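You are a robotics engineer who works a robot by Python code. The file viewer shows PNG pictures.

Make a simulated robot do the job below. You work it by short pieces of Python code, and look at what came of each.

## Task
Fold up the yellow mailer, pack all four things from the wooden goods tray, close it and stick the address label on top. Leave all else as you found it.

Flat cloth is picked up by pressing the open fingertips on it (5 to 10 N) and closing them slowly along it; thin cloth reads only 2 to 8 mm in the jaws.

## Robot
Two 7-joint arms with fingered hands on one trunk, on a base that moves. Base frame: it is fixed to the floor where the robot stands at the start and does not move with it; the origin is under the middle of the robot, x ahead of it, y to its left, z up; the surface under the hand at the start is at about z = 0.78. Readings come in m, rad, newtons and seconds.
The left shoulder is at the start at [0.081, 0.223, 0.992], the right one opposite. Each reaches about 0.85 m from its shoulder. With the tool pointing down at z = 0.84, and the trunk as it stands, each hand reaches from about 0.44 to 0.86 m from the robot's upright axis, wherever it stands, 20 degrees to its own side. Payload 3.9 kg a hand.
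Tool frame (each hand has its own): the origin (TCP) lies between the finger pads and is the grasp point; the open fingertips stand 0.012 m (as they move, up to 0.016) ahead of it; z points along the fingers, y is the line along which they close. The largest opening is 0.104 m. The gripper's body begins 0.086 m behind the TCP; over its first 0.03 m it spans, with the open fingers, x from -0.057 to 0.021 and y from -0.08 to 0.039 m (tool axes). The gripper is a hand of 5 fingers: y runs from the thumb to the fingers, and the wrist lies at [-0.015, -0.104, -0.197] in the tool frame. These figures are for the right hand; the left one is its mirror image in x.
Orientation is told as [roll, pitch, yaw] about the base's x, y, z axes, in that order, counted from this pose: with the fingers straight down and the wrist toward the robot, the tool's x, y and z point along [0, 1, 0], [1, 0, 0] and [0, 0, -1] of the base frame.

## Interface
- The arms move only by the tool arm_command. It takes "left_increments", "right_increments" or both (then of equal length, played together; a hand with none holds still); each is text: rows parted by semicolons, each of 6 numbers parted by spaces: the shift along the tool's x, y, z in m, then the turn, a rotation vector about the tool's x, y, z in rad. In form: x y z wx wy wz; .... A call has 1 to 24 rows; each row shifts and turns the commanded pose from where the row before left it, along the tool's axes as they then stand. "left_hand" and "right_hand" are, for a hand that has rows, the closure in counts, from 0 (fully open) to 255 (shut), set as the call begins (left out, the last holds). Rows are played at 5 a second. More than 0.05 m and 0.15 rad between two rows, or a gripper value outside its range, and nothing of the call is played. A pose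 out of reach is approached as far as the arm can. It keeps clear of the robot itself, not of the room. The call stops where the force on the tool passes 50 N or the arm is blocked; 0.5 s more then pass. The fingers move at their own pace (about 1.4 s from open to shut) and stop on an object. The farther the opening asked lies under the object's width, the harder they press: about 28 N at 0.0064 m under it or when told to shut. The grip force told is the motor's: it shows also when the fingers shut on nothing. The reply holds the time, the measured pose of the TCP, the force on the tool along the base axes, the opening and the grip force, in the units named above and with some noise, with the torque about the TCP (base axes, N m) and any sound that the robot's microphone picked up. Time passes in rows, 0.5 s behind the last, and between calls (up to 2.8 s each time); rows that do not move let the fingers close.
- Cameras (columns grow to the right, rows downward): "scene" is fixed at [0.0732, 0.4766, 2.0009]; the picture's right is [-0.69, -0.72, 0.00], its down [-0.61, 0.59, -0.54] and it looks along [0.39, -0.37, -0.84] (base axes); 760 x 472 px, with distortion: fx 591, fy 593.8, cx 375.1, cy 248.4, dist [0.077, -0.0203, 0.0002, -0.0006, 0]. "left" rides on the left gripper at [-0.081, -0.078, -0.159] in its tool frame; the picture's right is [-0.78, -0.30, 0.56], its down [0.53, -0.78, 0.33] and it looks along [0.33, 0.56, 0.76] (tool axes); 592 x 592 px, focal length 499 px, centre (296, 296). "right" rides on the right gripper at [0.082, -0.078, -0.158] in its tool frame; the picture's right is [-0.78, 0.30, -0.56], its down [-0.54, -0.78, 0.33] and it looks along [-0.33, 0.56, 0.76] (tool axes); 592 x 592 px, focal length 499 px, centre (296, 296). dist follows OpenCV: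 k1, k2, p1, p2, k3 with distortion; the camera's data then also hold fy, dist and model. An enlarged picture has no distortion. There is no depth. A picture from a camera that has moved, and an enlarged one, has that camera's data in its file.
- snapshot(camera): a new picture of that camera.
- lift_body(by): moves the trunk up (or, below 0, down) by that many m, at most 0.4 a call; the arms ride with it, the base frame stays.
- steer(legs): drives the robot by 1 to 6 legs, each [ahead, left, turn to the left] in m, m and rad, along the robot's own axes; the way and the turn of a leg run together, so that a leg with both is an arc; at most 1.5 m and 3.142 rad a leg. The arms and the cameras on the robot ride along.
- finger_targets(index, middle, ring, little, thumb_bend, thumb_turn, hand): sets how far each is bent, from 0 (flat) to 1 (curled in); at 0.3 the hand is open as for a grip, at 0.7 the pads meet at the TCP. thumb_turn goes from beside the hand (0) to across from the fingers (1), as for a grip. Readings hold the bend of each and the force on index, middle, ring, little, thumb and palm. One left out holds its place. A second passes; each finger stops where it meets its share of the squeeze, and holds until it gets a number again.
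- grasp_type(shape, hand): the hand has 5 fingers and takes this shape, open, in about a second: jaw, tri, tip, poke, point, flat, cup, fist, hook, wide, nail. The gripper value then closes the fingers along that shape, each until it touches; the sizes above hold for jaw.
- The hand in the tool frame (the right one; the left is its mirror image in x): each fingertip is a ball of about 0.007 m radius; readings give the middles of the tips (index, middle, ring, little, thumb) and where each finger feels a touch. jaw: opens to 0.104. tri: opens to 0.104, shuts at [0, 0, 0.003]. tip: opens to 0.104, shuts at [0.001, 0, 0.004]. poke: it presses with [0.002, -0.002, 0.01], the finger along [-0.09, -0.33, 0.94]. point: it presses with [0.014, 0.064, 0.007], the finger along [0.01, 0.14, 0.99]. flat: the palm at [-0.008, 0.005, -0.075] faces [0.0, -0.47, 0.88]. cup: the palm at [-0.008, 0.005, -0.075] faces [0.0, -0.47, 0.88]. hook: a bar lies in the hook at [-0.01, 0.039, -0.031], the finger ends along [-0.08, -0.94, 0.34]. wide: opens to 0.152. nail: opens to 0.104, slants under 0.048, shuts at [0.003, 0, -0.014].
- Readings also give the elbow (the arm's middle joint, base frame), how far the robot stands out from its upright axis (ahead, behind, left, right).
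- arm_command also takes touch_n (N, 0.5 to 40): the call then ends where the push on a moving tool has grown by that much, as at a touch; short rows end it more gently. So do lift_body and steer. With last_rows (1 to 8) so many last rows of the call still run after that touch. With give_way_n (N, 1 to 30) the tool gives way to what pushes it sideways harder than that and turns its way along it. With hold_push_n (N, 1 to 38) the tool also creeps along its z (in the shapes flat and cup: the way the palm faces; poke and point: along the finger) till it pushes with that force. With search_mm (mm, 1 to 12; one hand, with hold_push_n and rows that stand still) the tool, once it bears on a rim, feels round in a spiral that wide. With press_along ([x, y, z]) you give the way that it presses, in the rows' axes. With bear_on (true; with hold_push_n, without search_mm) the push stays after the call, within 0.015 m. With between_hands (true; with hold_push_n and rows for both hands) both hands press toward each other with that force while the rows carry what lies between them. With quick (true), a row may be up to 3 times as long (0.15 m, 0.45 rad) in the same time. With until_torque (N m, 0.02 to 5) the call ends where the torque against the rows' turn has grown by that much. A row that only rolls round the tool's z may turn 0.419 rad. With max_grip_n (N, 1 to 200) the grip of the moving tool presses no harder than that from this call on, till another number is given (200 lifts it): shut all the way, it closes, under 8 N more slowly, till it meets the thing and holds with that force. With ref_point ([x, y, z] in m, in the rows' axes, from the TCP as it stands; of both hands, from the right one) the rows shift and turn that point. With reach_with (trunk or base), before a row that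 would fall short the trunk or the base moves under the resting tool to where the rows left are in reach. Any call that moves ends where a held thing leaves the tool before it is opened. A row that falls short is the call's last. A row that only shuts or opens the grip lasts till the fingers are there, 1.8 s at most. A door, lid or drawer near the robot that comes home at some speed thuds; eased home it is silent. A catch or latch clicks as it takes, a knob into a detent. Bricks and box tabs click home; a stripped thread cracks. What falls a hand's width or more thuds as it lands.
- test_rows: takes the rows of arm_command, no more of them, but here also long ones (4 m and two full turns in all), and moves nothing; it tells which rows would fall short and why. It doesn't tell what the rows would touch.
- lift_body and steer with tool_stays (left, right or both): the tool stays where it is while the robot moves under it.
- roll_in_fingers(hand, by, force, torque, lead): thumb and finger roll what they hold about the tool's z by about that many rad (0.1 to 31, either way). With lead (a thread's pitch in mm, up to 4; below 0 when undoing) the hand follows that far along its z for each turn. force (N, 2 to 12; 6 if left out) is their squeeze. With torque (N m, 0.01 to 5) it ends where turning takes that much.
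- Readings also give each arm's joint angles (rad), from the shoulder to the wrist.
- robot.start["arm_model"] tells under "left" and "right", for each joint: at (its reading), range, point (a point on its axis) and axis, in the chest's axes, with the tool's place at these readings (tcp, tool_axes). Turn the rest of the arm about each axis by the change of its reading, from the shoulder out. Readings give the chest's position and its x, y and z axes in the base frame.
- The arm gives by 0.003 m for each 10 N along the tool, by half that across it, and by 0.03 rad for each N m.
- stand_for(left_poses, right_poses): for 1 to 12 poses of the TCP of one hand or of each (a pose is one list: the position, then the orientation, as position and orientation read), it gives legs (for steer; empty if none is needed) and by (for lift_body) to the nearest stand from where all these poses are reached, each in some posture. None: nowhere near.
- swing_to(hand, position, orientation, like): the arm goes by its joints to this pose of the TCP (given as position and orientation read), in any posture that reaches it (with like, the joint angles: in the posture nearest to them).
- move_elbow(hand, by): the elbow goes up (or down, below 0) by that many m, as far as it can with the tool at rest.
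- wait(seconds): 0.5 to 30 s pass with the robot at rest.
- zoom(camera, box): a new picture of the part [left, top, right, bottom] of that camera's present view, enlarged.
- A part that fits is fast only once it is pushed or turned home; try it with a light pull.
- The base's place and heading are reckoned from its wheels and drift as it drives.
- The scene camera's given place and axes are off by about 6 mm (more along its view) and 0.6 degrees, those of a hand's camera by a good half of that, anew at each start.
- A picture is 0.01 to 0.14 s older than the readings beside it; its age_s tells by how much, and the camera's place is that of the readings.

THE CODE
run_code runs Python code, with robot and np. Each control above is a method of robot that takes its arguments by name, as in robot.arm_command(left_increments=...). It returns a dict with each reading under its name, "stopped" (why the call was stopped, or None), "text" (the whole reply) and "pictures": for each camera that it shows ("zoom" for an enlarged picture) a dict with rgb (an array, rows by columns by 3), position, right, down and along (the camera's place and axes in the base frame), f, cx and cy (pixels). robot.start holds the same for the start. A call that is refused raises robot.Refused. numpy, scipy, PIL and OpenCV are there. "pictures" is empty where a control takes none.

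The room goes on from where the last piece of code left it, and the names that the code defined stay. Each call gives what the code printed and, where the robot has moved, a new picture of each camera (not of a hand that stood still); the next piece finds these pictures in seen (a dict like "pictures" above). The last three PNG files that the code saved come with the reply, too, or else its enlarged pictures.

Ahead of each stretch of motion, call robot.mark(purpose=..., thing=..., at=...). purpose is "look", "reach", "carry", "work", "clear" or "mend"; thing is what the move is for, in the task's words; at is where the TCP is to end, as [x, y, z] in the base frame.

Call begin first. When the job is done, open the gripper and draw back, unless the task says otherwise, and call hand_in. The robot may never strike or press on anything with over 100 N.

Request:
begin()

```text
The code runs in /workdir/runs/start0.
clock: 0.0
left_position: [0.4584, 0.3088, 1.0064]
left_orientation: [-0.001, 0.002, 0.0]
left_contact_force: [-0.1, -0.3, 0.0]
left_wrist_torque: [-0.02, 0.0, 0.02]
left_gripper_width: 0.1037
left_gripper_force: 0.0
left_shape: jaw
left_bend: [0.3, 0.3, 0.3, 0.3, 0.3, 0.97]
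left_finger forces: [0.1, 0.0, 0.1, 0.0, 0.1, 0.0]
left_fingertips: [[-0.0059, 0.0579, 0.0029], [0.0114, 0.0596, 0.0037], [0.0277, 0.0604, 0.0006], [0.0426, 0.0564, -0.0192], [-0.0001, -0.0585, 0.0014]]
left_joint angles: [1.642, 1.031, -0.511, 2.061, 1.347, -2.012, 0.764]
left_elbow: [0.2579, 0.4977, 0.9772]
right_position: [0.5617, -0.1163, 1.0276]
right_orientation: [-0.002, 0.001, 0.0]
right_contact_force: [0.7, 0.5, 0.6]
right_wrist_torque: [-0.02, -0.01, 0.03]
right_gripper_width: 0.1036
right_gripper_force: 0.0
right_shape: jaw
right_bend: [0.3, 0.3, 0.3, 0.3, 0.3, 0.97]
right_finger forces: [0.1, 0.0, 0.0, 0.1, 0.0, 0.1]
right_fingertips: [[0.0061, 0.0578, 0.0033], [-0.0109, 0.0589, 0.0051], [-0.0287, 0.0585, 0.0004], [-0.0432, 0.0568, -0.0184], [-0.0001, -0.0591, 0.0019]]
right_joint angles: [2.009, 0.511, -1.047, 1.684, -1.953, 1.878, -2.135]
right_elbow: [0.3656, -0.3663, 1.0572]
trunk travel left (down, up): [-0.125, 0.266]
robot x, y, heading: [-0.0009, -0.0007, 0.005]
stands out: [0.637, 0.439, 0.58, 0.444]
chest position: [0.0453, 0.0008, 1.002]
chest axes: [[0.9679, -0.0002, -0.2512], [0.0, 1.0, -0.0009], [0.2512, 0.0009, 0.9679]]
at 0 s; pictures: scene, right, left
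```

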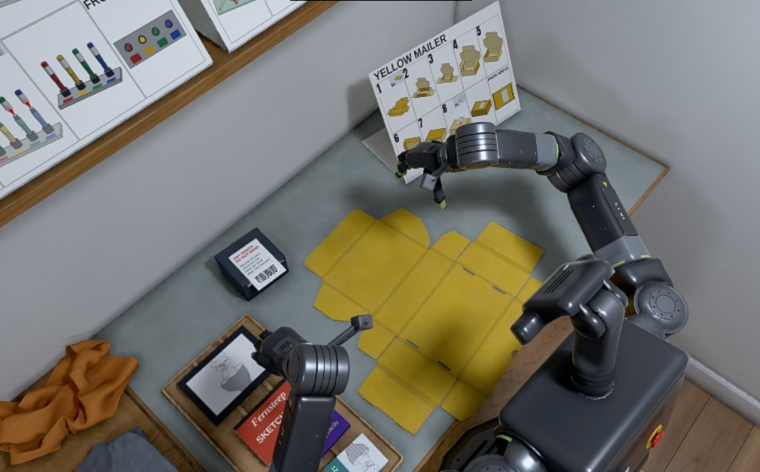

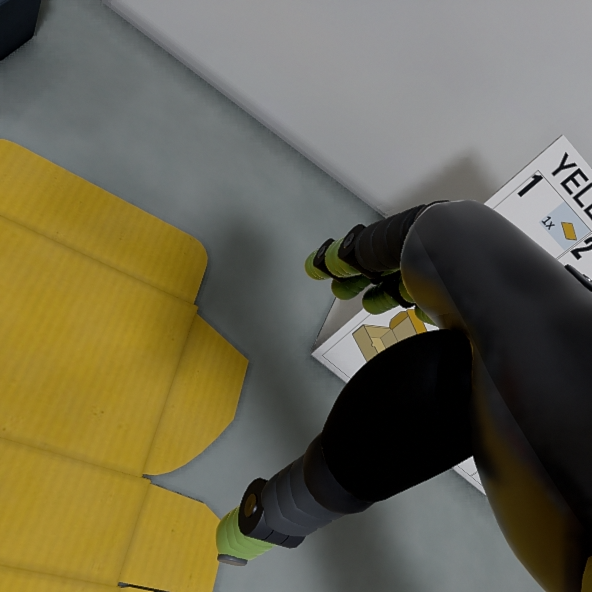

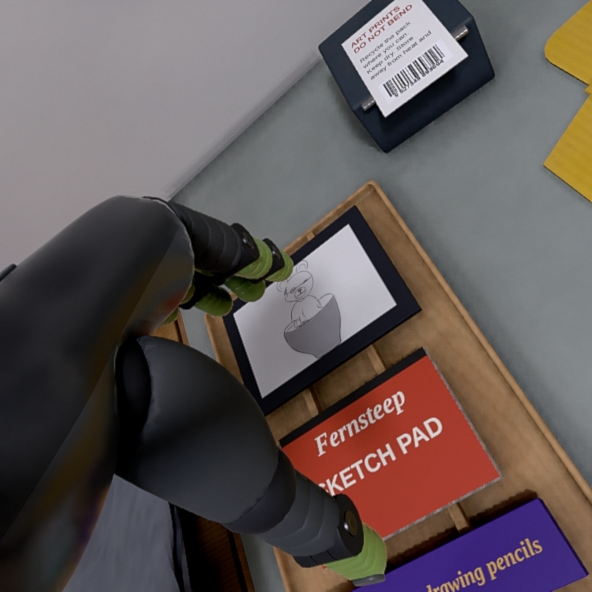

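```python
print(robot.start.keys())
print(robot.start["arm_model"])
import os
print(os.getcwd(), os.listdir('.'))
from PIL import Image
def save(p,name):
    Image.fromarray(np.asarray(p['rgb']).astype(np.uint8)).save(name)
z=robot.zoom(camera="scene", box=[360,0,530,190])
print(z.keys()); print({k:(v if k!='rgb' else v.shape) for k,v in z['pictures']['zoom'].items()})
save(z['pictures']['zoom'],'z1.png')
z=robot.zoom(camera="scene", box=[290,190,570,450]); save(z['pictures']['zoom'],'z2.png')
z=robot.zoom(camera="scene", box=[150,210,420,472]); save(z['pictures']['zoom'],'z3.png')
```

```text
dict_keys(['stopped', 'text', 'clock', 'left_position', 'left_orientation', 'left_contact_force', 'left_wrist_torque', 'left_gripper_width', 'left_gripper_force', 'left_shape', 'left_bend', 'left_finger forces', 'left_fingertips', 'left_joint angles', 'left_elbow', 'right_position', 'right_orientation', 'right_contact_force', 'right_wrist_torque', 'right_gripper_width', 'right_gripper_force', 'right_shape', 'right_bend', 'right_finger forces', 'right_fingertips', 'right_joint angles', 'right_elbow', 'trunk travel left (down, up)', 'robot x, y, heading', 'stands out', 'chest position', 'chest axes', 'pictures', 'arm_model'])
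{'left': {'at': [1.6427, 1.03219, -0.51051, 2.06141, 1.34792, -2.01202, 0.76411], 'range': [[-1.15192, 2.96706], [-0.40143, 2.56563], [-2.56563, 2.56563], [0.03491, 2.51327], [-2.86234, 2.86234], [-2.00713, 2.00713], [-3.00197, 3.00197]], 'point': [[0.0373, 0.1526, 0.0003], [0.0373, 0.2221, 0.0004], [0.0876, 0.3065, 0.0042], [0.2119, 0.4984, 0.0311], [0.2311, 0.4505, 0.1154], [0.2457, 0.3217, 0.2751], [0.2888, 0.3218, 0.241]], 'axis': [[0.0002, -1.0, -0.0009], [-0.0744, -0.0009, 0.9972], [-0.5114, -0.8585, -0.0389], [0.7833, -0.447, -0.432], [-0.0708, 0.6262, -0.7764], [-0.4291, -0.7218, -0.5431], [-0.784, -0.0009, 0.6207]], 'slides': [False, False, False, False, False, False, False], 'tcp': [0.3966, 0.307, 0.1106], 'tool_axes': [[-0.0005, 1.0, 0.0008], [0.9676, 0.0003, 0.2526], [0.2526, 0.0009, -0.9676]]}, 'right': {'at': [2.0087, 0.51191, -1.0472, 1.68494, -1.95302, 1.8771, -2.13436], 'range': [[-1.15192, 2.96706], [-0.40143, 2.56563], [-2.56563, 2.56563], [0.03491, 2.51327], [-2.86234, 2.86234], [-2.00713, 2.00713], [-3.00197, 3.00197]], 'point': [[0.0374, -0.1544, 0.0], [0.0374, -0.224, 0.0], [0.1149, -0.2721, 0.0365], [0.2992, -0.3694, 0.1343], [0.3229, -0.2995, 0.1999], [0.3393, -0.1338, 0.3207], [0.3824, -0.1338, 0.2866]], 'axis': [[0.0002, -1.0, -0.0009], [0.4264, 0.0009, -0.9045], [0.7887, -0.49, 0.3713], [-0.5907, -0.4366, 0.6786], [0.0794, 0.8054, 0.5874], [-0.5247, 0.5348, -0.6623], [0.7842, 0.0008, -0.6206]], 'slides': [False, False, False, False, False, False, False], 'tcp': [0.4902, -0.1186, 0.1563], 'tool_axes': [[-0.0002, 1.0, 0.001], [0.9675, 0.0, 0.2528], [0.2528, 0.001, -0.9675]]}}
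/workdir/runs/start0 ['now.json', '.link', '.new', '.mark', '.shown', 'printed.txt', 'pics']
dict_keys(['stopped', 'text', '2.54 times; it has an f, cx and cy of its own', 'pictures'])
{'position': array([0.0732, 0.4766, 2.0009]), 'right': array([-0.6941, -0.7198,  0.    ]), 'down': array([-0.608 ,  0.5863, -0.5353]), 'along': array([ 0.3853, -0.3716, -0.8447]), 'f': 1501.6, 'cx': 203.4, 'cy': 619.4, 'age_s': 0.046, 'rgb': (473, 760, 3)}
at 0 s; pictures: z1.png, z2.png, z3.png
```

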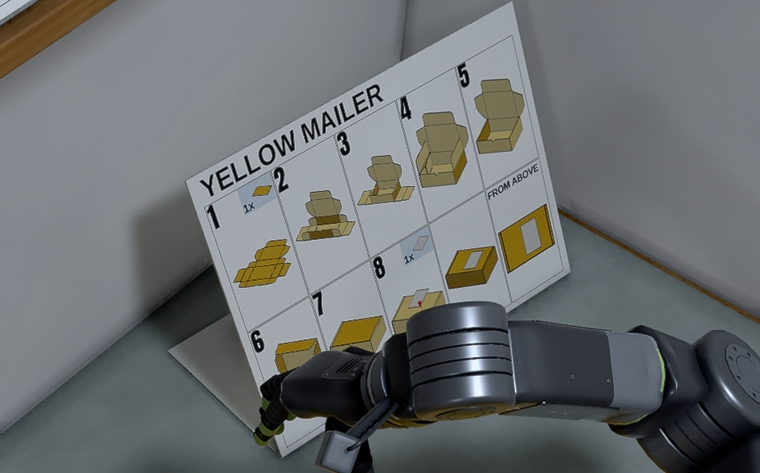

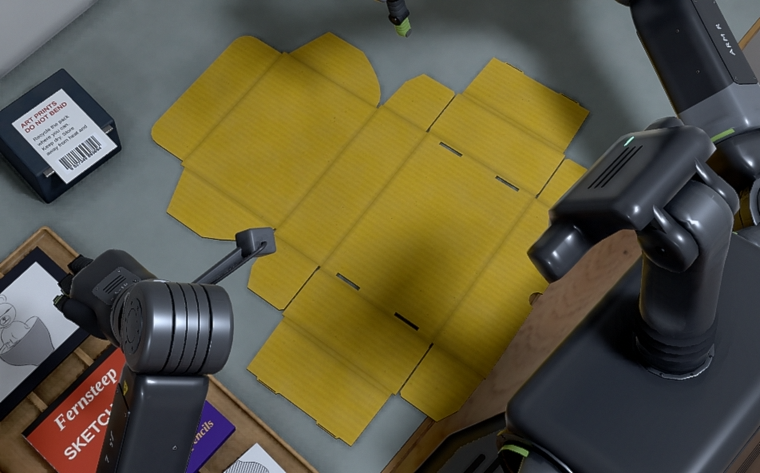

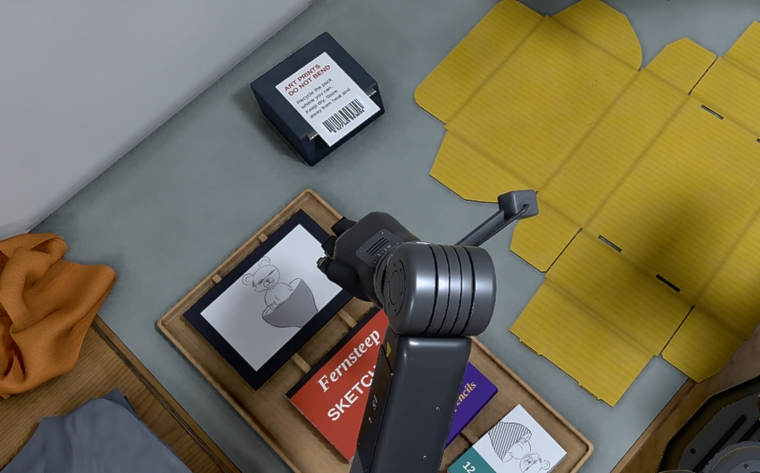

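```python
def zoom(cam,box,name,up=1):
    z=robot.zoom(camera=cam, box=box); p=z['pictures']['zoom']
    im=Image.fromarray(np.asarray(p['rgb']).astype(np.uint8))
    if up!=1: im=im.resize((int(im.width*up),int(im.height*up)),Image.LANCZOS)
    im.save(name); return p
zoom('scene',[375,50,455,125],'z1.png',1.6)
zoom('scene',[435,20,520,95],'z2.png',1.6)
zoom('scene',[430,75,520,145],'z3.png',1.6)
```

```text
at 0 s; pictures: z1.png, z2.png, z3.png
```

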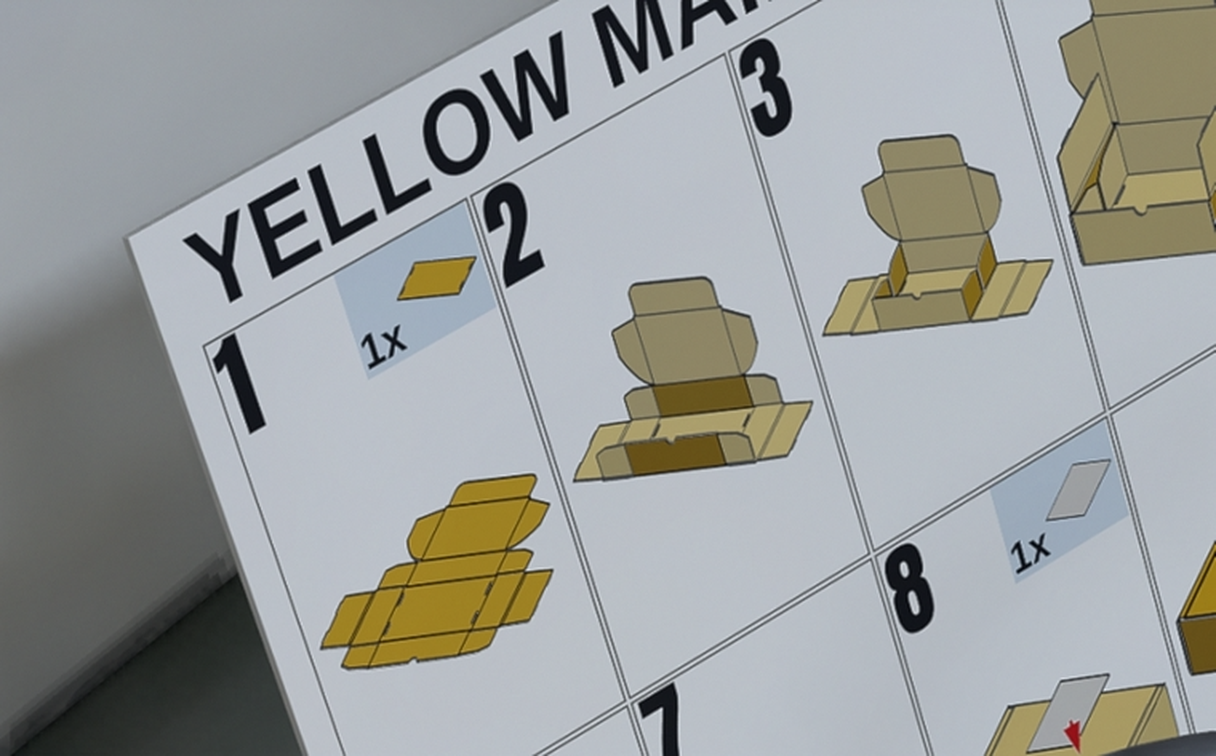

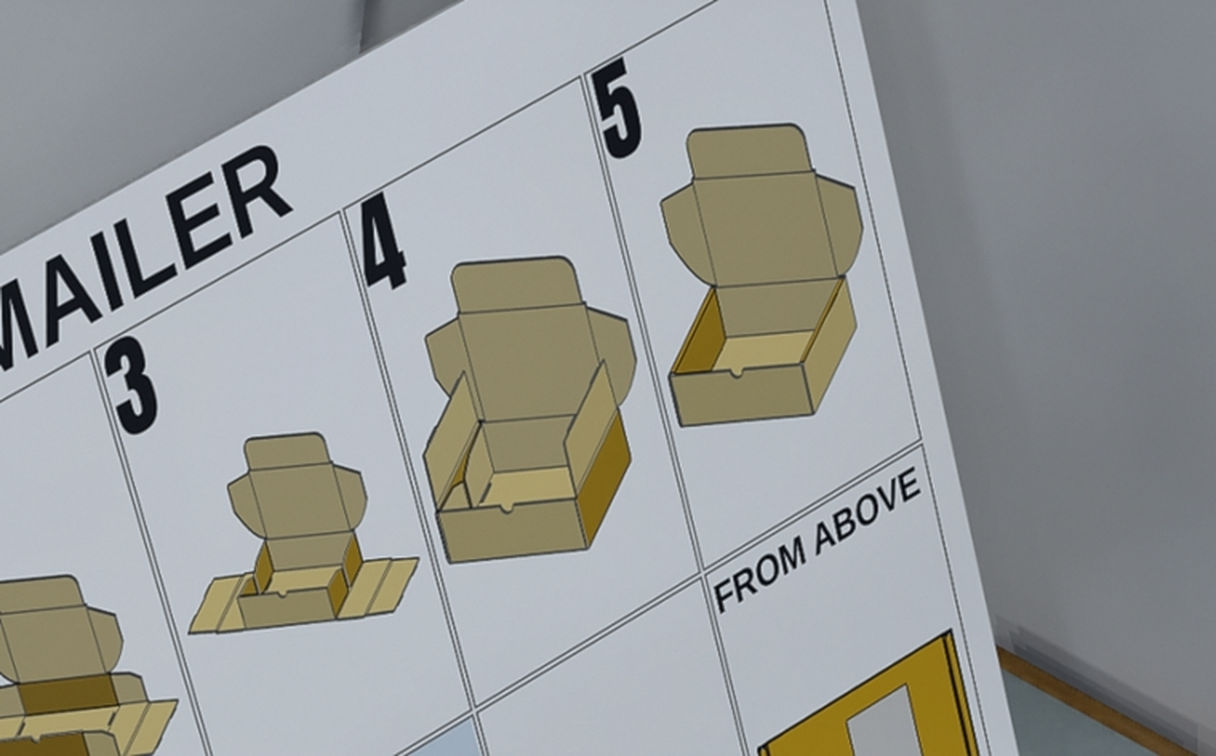

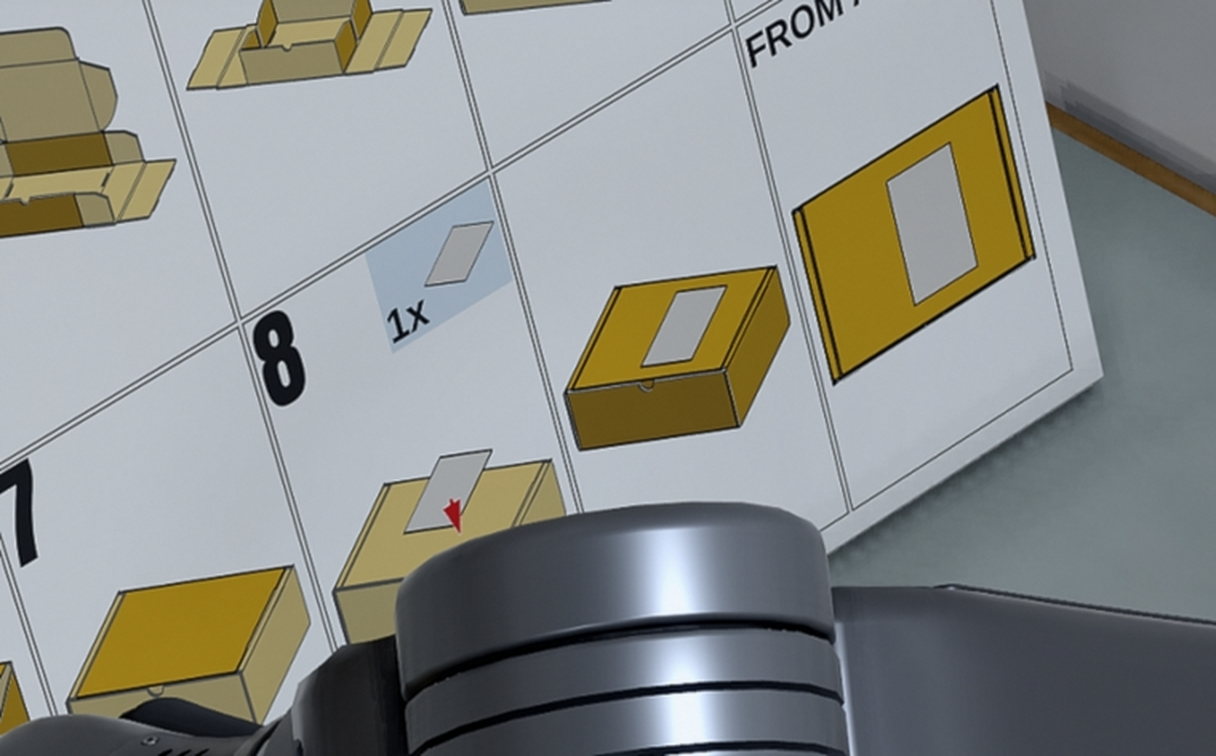

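```python
zoom('scene',[385,115,460,185],'z1.png',1.6)
zoom('right',[300,280,470,400],'z2.png',1.6)
import cv2
S0=robot.start['pictures']
for k,p in S0.items(): print(k,{a:(b if a!='rgb' else b.shape) for a,b in p.items()})
def ray(p,u,v):
    f=p['f']; fy=p.get('fy',f)
    if 'dist' in p and p['dist'] is not None:
        K=np.array([[f,0,p['cx']],[0,fy,p['cy']],[0,0,1.]])
        x,y=cv2.undistortPoints(np.array([[[u,v]]],float),K,np.array(p['dist'],float)).ravel()
    else:
        x,y=(u-p['cx'])/f,(v-p['cy'])/fy
    d=np.array(p['along'])+x*np.array(p['right'])+y*np.array(p['down'])
    return np.array(p['position'],float), d/np.linalg.norm(d)
def hit(p,u,v,z=0.78):
    o,d=ray(p,u,v); return o+d*(z-o[2])/d[2]
def proj(p,P):
    P=np.atleast_2d(P)-np.array(p['position'])
    c=np.stack([P@np.array(p['right']),P@np.array(p['down']),P@np.array(p['along'])],1)
    x=c[:,0]/c[:,2]; y=c[:,1]/c[:,2]
    if 'dist' in p and p['dist'] is not None:
        k1,k2,p1,p2,k3=p['dist']; r2=x*x+y*y; r=1+k1*r2+k2*r2**2+k3*r2**3
        x,y=x*r+2*p1*x*y+p2*(r2+2*x*x), y*r+p1*(r2+2*y*y)+2*p2*x*y
    return np.stack([p['f']*x+p['cx'],p.get('fy',p['f'])*y+p['cy']],1)
def tri(obs):
    A=np.zeros((3,3));b=np.zeros(3)
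    rs=[ray(*o) for o in obs]
    for o,d in rs:
        M=np.eye(3)-np.outer(d,d);A+=M;b+=M@o
    P=np.linalg.solve(A,b)
    return P,[float(np.linalg.norm(np.cross(P-o,d))) for o,d in rs]
def ortho(p,x0,x1,y0,y1,z,res=0.001,name=None,grid=0.05):
    # up = +x, left = +y
    xs=np.arange(x1,x0,-res); ys=np.arange(y1,y0,-res)
    X,Y=np.meshgrid(xs,ys,indexing='ij')
    uv=proj(p,np.stack([X.ravel(),Y.ravel(),np.full(X.size,z)],1)).astype(np.float32)
    im=cv2.remap(np.asarray(p['rgb']).astype(np.uint8),uv[:,0].reshape(X.shape),uv[:,1].reshape(X.shape),cv2.INTER_CUBIC)
    if grid:
        for gx in np.arange(np.ceil(x0/grid)*grid,x1,grid):
            r=int(round((x1-gx)/res)); cv2.line(im,(0,r),(12,r),(255,0,0),1); cv2.putText(im,'%.2f'%gx,(14,r+4),0,0.4,(255,0,0),1)
            for gy in np.arange(np.ceil(y0/grid)*grid,y1,grid):
                c=int(round((y1-gy)/res)); cv2.drawMarker(im,(c,r),(255,0,0),cv2.MARKER_CROSS,5,1)
        for gy in np.arange(np.ceil(y0/grid)*grid,y1,grid):
            c=int(round((y1-gy)/res)); cv2.putText(im,'%.2f'%gy,(c-15,12),0,0.4,(255,0,0),1)
    if name: Image.fromarray(im).save(name)
    return im
pz=robot.zoom(camera="scene", box=[290,190,570,450])['pictures']['zoom']
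PZ0=pz
ortho(pz,0.15,0.75,-0.35,0.35,0.78,0.0006,'z3.png')
```

```text
scene {'position': array([0.0732, 0.4766, 2.0009]), 'right': array([-0.6941, -0.7198,  0.    ]), 'down': array([-0.608 ,  0.5863, -0.5353]), 'along': array([ 0.3853, -0.3716, -0.8447]), 'f': 591.0, 'cx': 375.1, 'cy': 248.4, 'fy': 593.8, 'dist': array([ 0.077 , -0.0203,  0.0002, -0.0006,  0.    ]), 'model': 'radial', 'age_s': 0.046, 'rgb': (472, 760, 3)}
right {'position': array([ 0.4837, -0.0354,  1.1869]), 'right': array([ 0.2976, -0.7753,  0.5572]), 'down': array([-0.7767, -0.536 , -0.3309]), 'along': array([ 0.5552, -0.3343, -0.7616]), 'f': 498.9, 'cx': 296.0, 'cy': 296.0, 'age_s': 0.043, 'rgb': (592, 592, 3)}
left {'position': array([0.3802, 0.2269, 1.1645]), 'right': array([-0.2965, -0.7763, -0.5562]), 'down': array([-0.7786,  0.5337, -0.33  ]), 'along': array([ 0.553 ,  0.3352, -0.7628]), 'f': 498.9, 'cx': 296.0, 'cy': 296.0, 'age_s': 0.054, 'rgb': (592, 592, 3)}
at 0 s; pictures: z1.png, z2.png, z3.png
```

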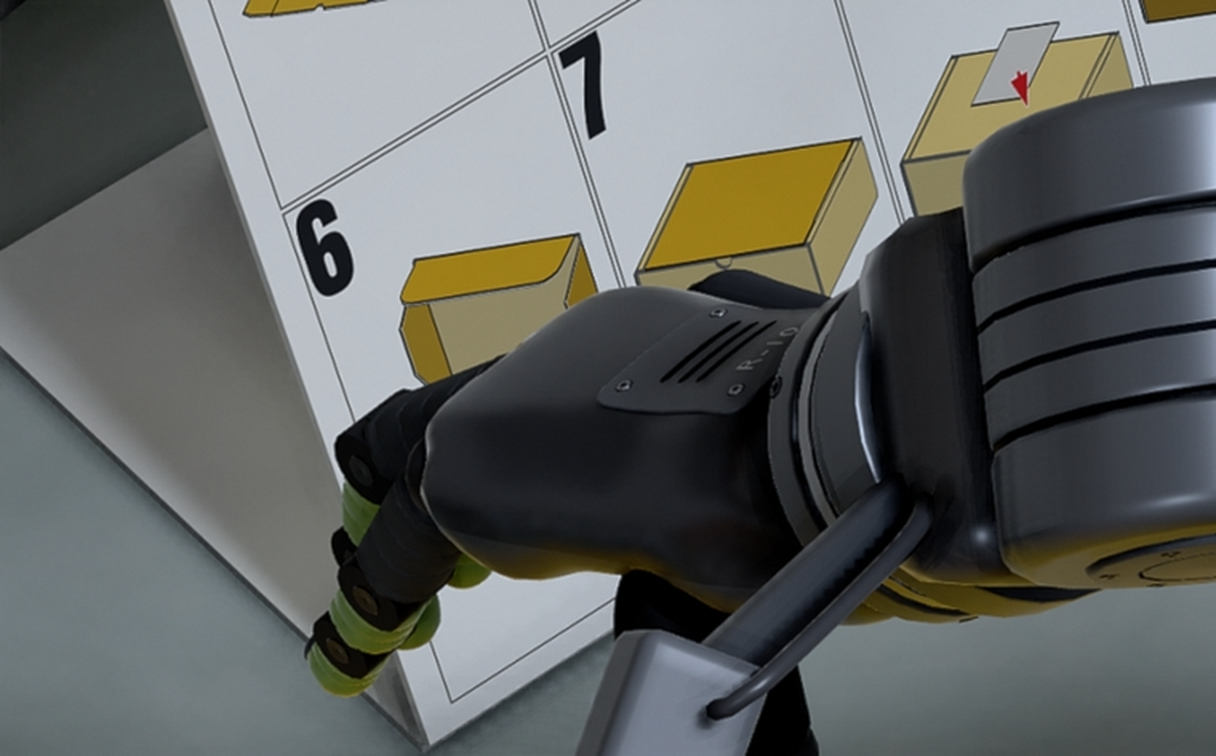

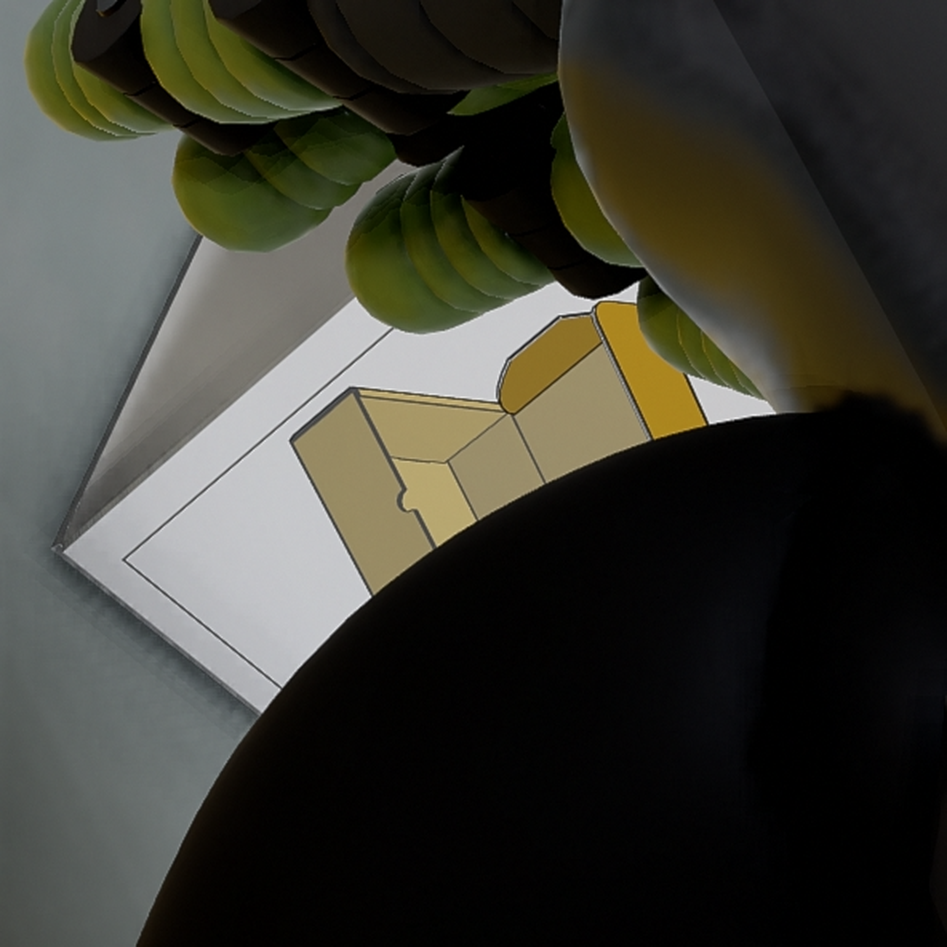

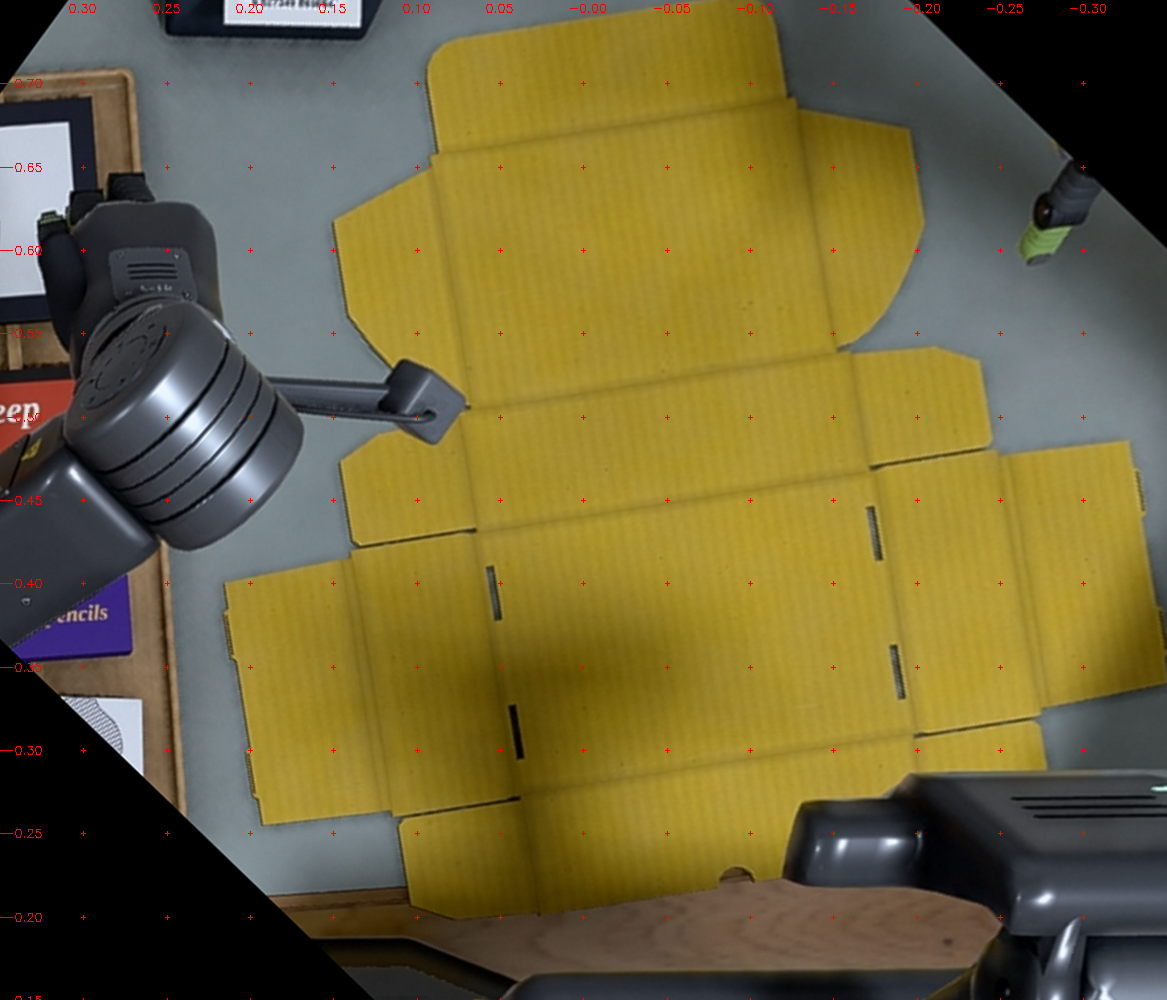

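```python
def mosaic(x0,x1,y0,y1,z,res,name=None,grid=0.05,tile=110,cam='scene',base=None):
    base=base or S0['scene']
    xs=np.arange(x1,x0,-res); ys=np.arange(y1,y0,-res)
    X,Y=np.meshgrid(xs,ys,indexing='ij')
    P=np.stack([X.ravel(),Y.ravel(),np.full(X.size,z)],1)
    uv=proj(base,P); out=np.zeros(X.shape+(3,),np.uint8); done=np.zeros(X.shape,bool)
    H,W=base['rgb'].shape[:2]
    tw,th=tile*W/H*0.9,tile*0.9
    u0,v0=np.maximum(uv.min(0),0); u1,v1=np.minimum(uv.max(0),[W,H])
    for u in np.arange(u0,u1,tw):
        for v in np.arange(v0,v1,th):
            m=((uv[:,0]>=u)&(uv[:,0]<u+tw)&(uv[:,1]>=v)&(uv[:,1]<v+th)).reshape(X.shape)
            if not m.any(): continue
            b=[max(0,u-tw*.06),max(0,v-th*.06),min(W,u+tw*1.06),min(H,v+th*1.06)]
            if b[2]-b[0]<12 or b[3]-b[1]<12: continue
            p=robot.zoom(camera=cam,box=[int(t) for t in b])['pictures']['zoom']
            q=proj(p,P).astype(np.float32)
            im=cv2.remap(np.asarray(p['rgb']).astype(np.uint8),q[:,0].reshape(X.shape),q[:,1].reshape(X.shape),cv2.INTER_LINEAR)
            out[m]=im[m]
    im=out
    if grid:
        for gx in np.arange(np.ceil(x0/grid)*grid,x1,grid):
            r=int(round((x1-gx)/res)); cv2.putText(im,'%.2f'%gx,(2,r+4),0,0.4,(255,0,0),1)
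            for gy in np.arange(np.ceil(y0/grid)*grid,y1,grid):
                c=int(round((y1-gy)/res)); cv2.drawMarker(im,(c,r),(255,0,0),cv2.MARKER_CROSS,5,1)
        for gy in np.arange(np.ceil(y0/grid)*grid,y1,grid):
            c=int(round((y1-gy)/res)); cv2.putText(im,'%.2f'%gy,(c-15,12),0,0.4,(255,0,0),1)
    if name: Image.fromarray(im).save(name)
    return im
m1=mosaic(0.18,0.78,-0.38,0.24,0.782,0.0005,'z1.png')
m2=mosaic(0.15,0.90,0.05,0.65,0.79,0.0006,'z2.png')
m3=ortho(S0['scene'],-0.4,1.2,-1.0,1.0,0.78,0.002,'z3.png',grid=0.1)
```

```text
at 0 s; pictures: z1.png, z2.png, z3.png
```

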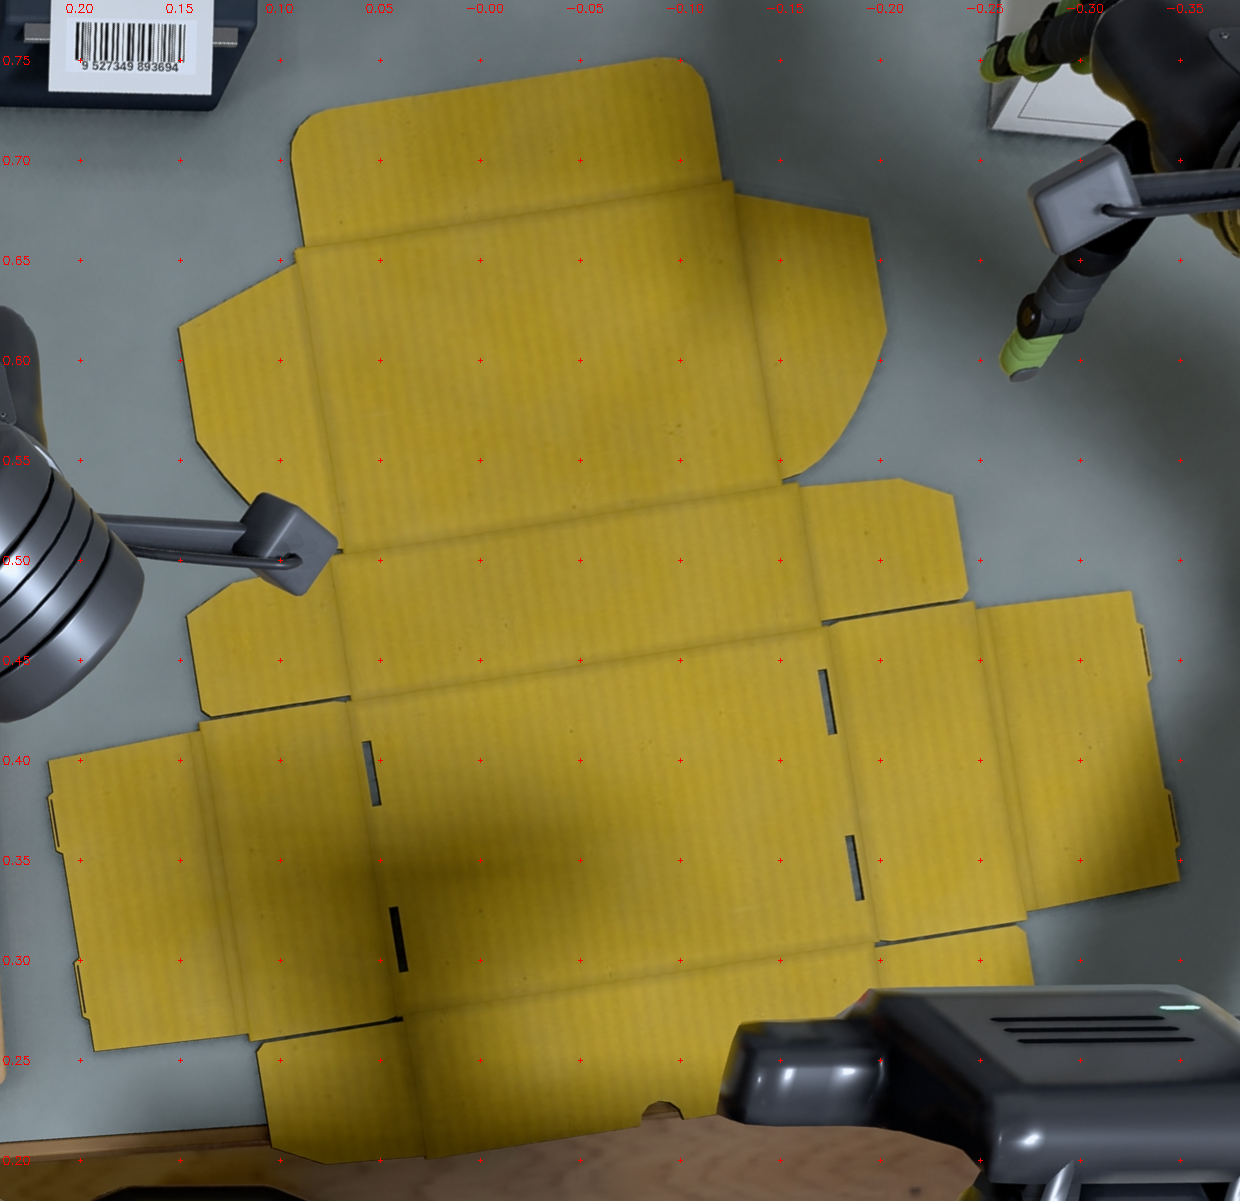

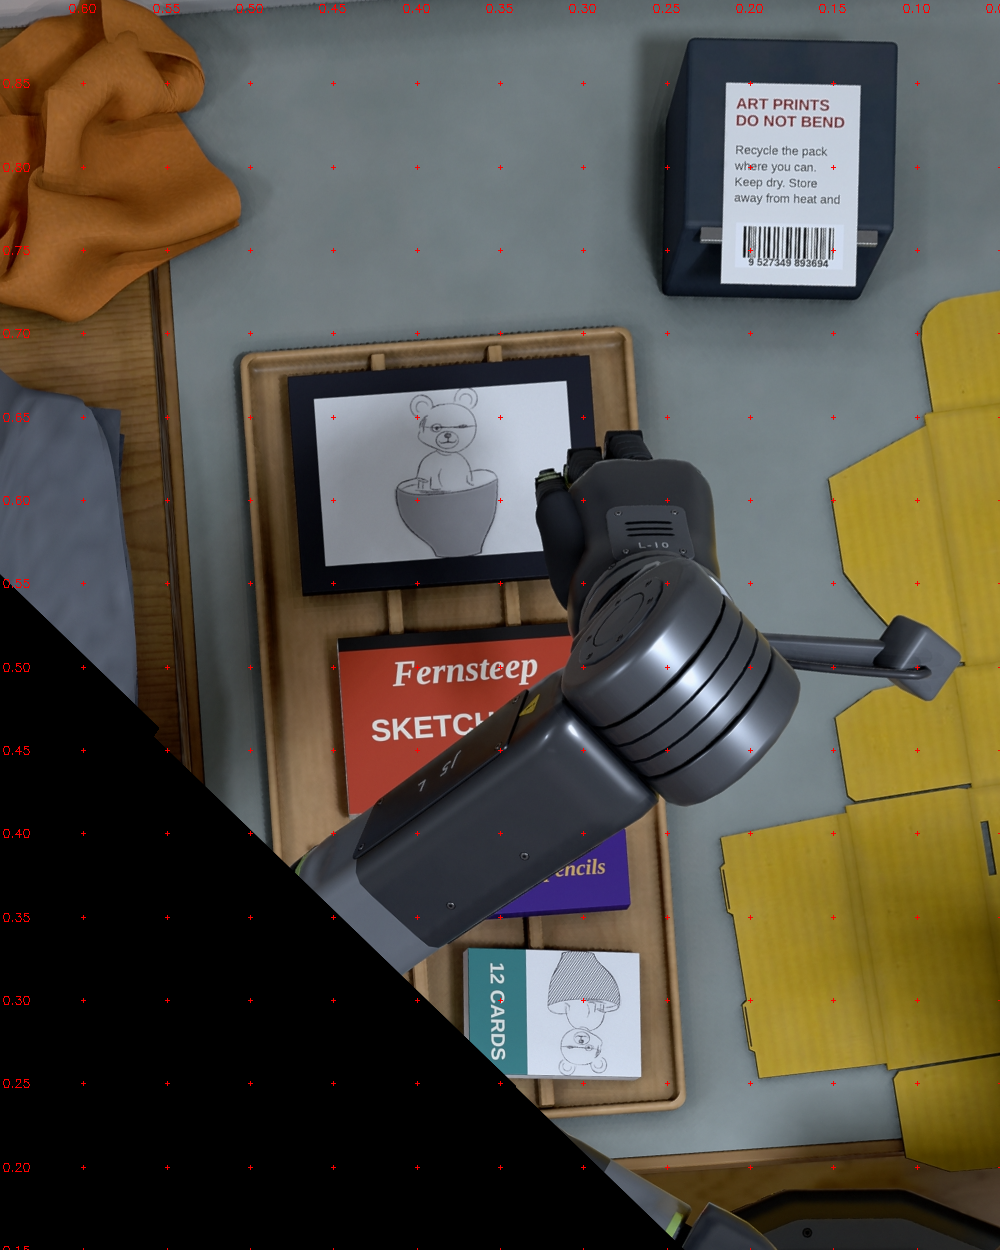

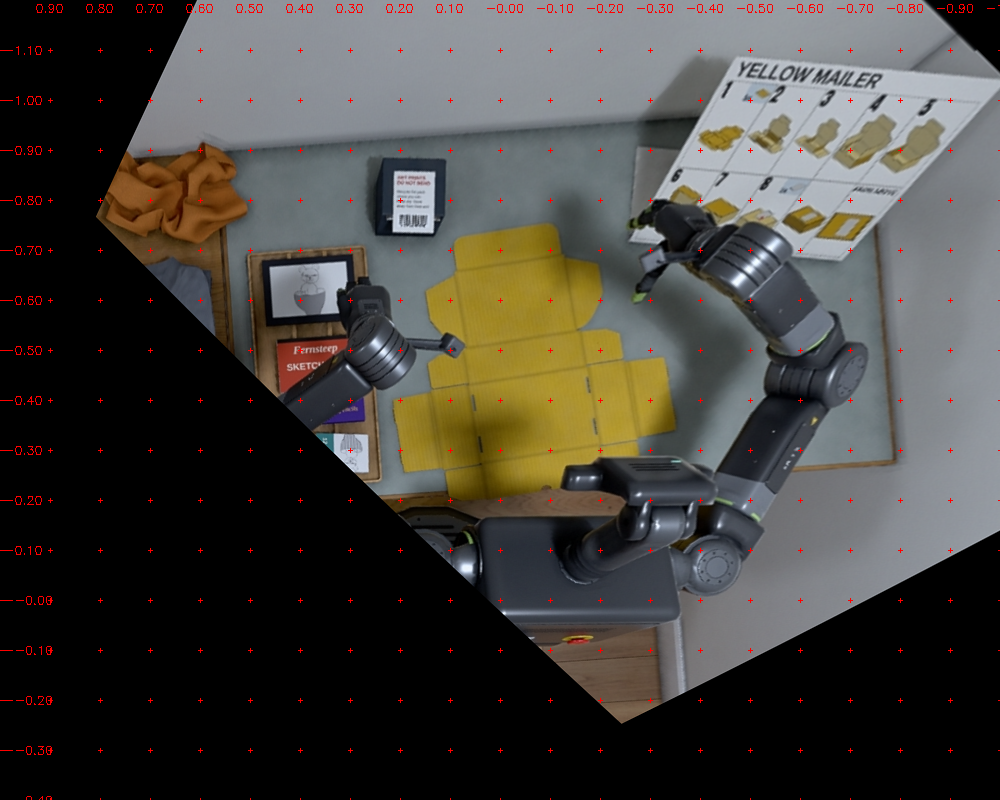

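```python
ZR1=zoom('right',[110,220,270,380],'z1.png',1.5)
ZR2=zoom('right',[100,430,262,592],'z2.png',1.5)
ZL1=zoom('left',[432,0,592,220],'z3.png',1.5)
```

```text
at 0 s; pictures: z1.png, z2.png, z3.png
```

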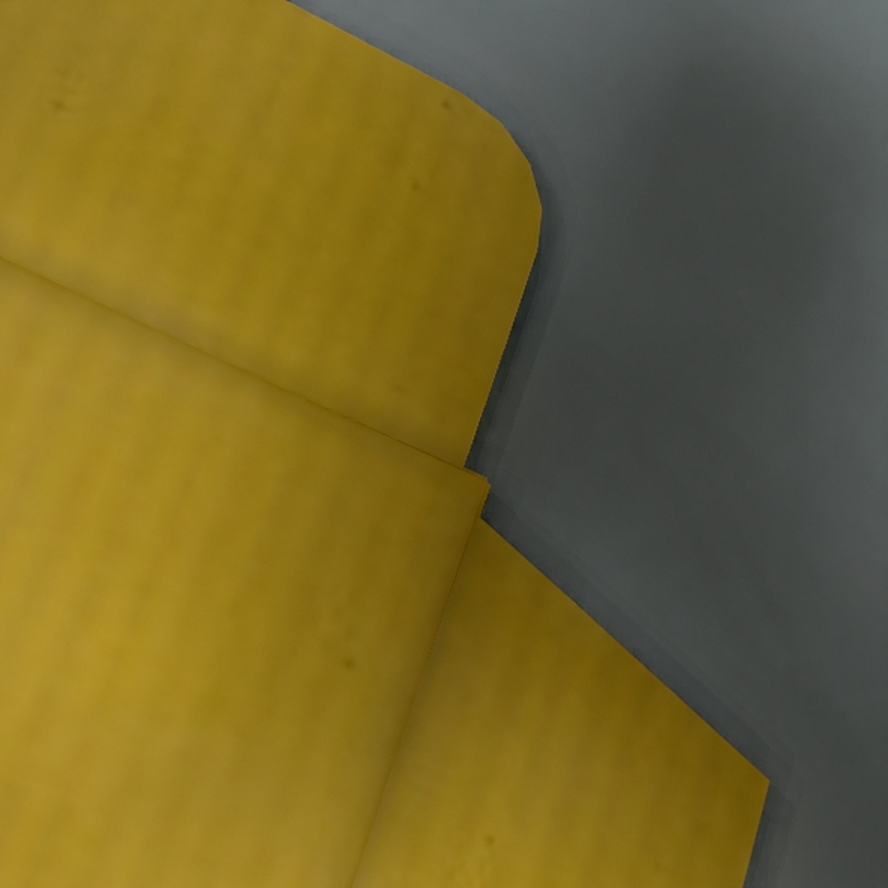

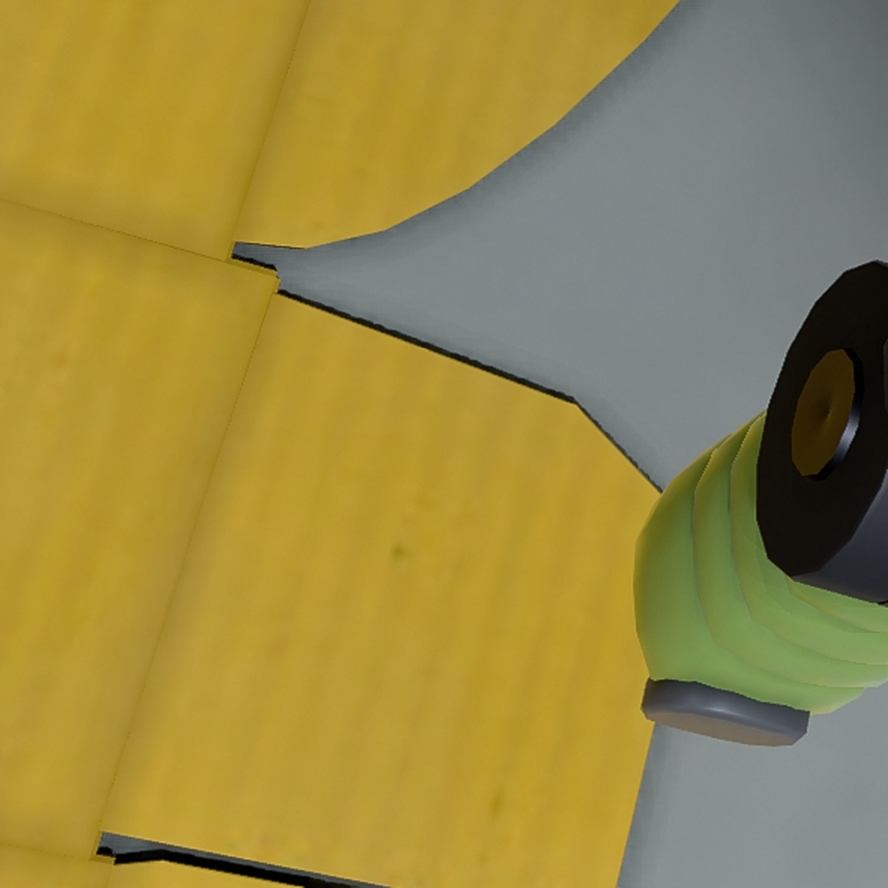

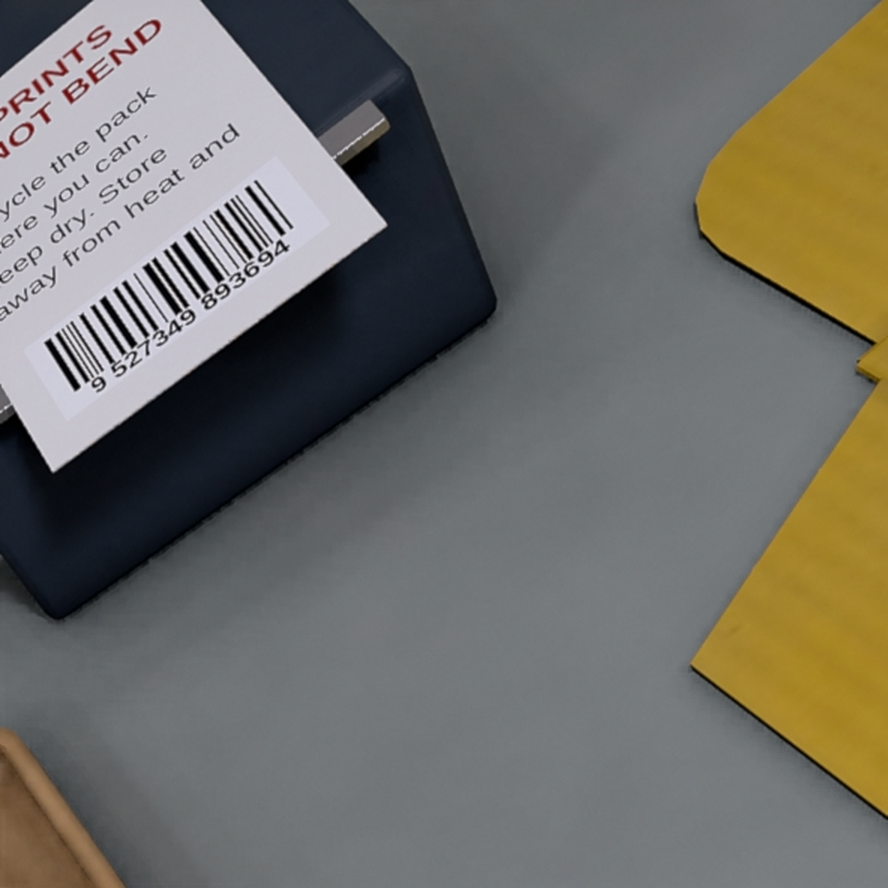

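```python
ZL2=zoom('left',[310,0,500,170],'z1.png',1.6)
ZS2=zoom('scene',[205,220,300,305],'z2.png',1.6)
ZS3=zoom('scene',[345,350,480,440],'z3.png',1.6)
```

```text
at 0 s; pictures: z1.png, z2.png, z3.png
```

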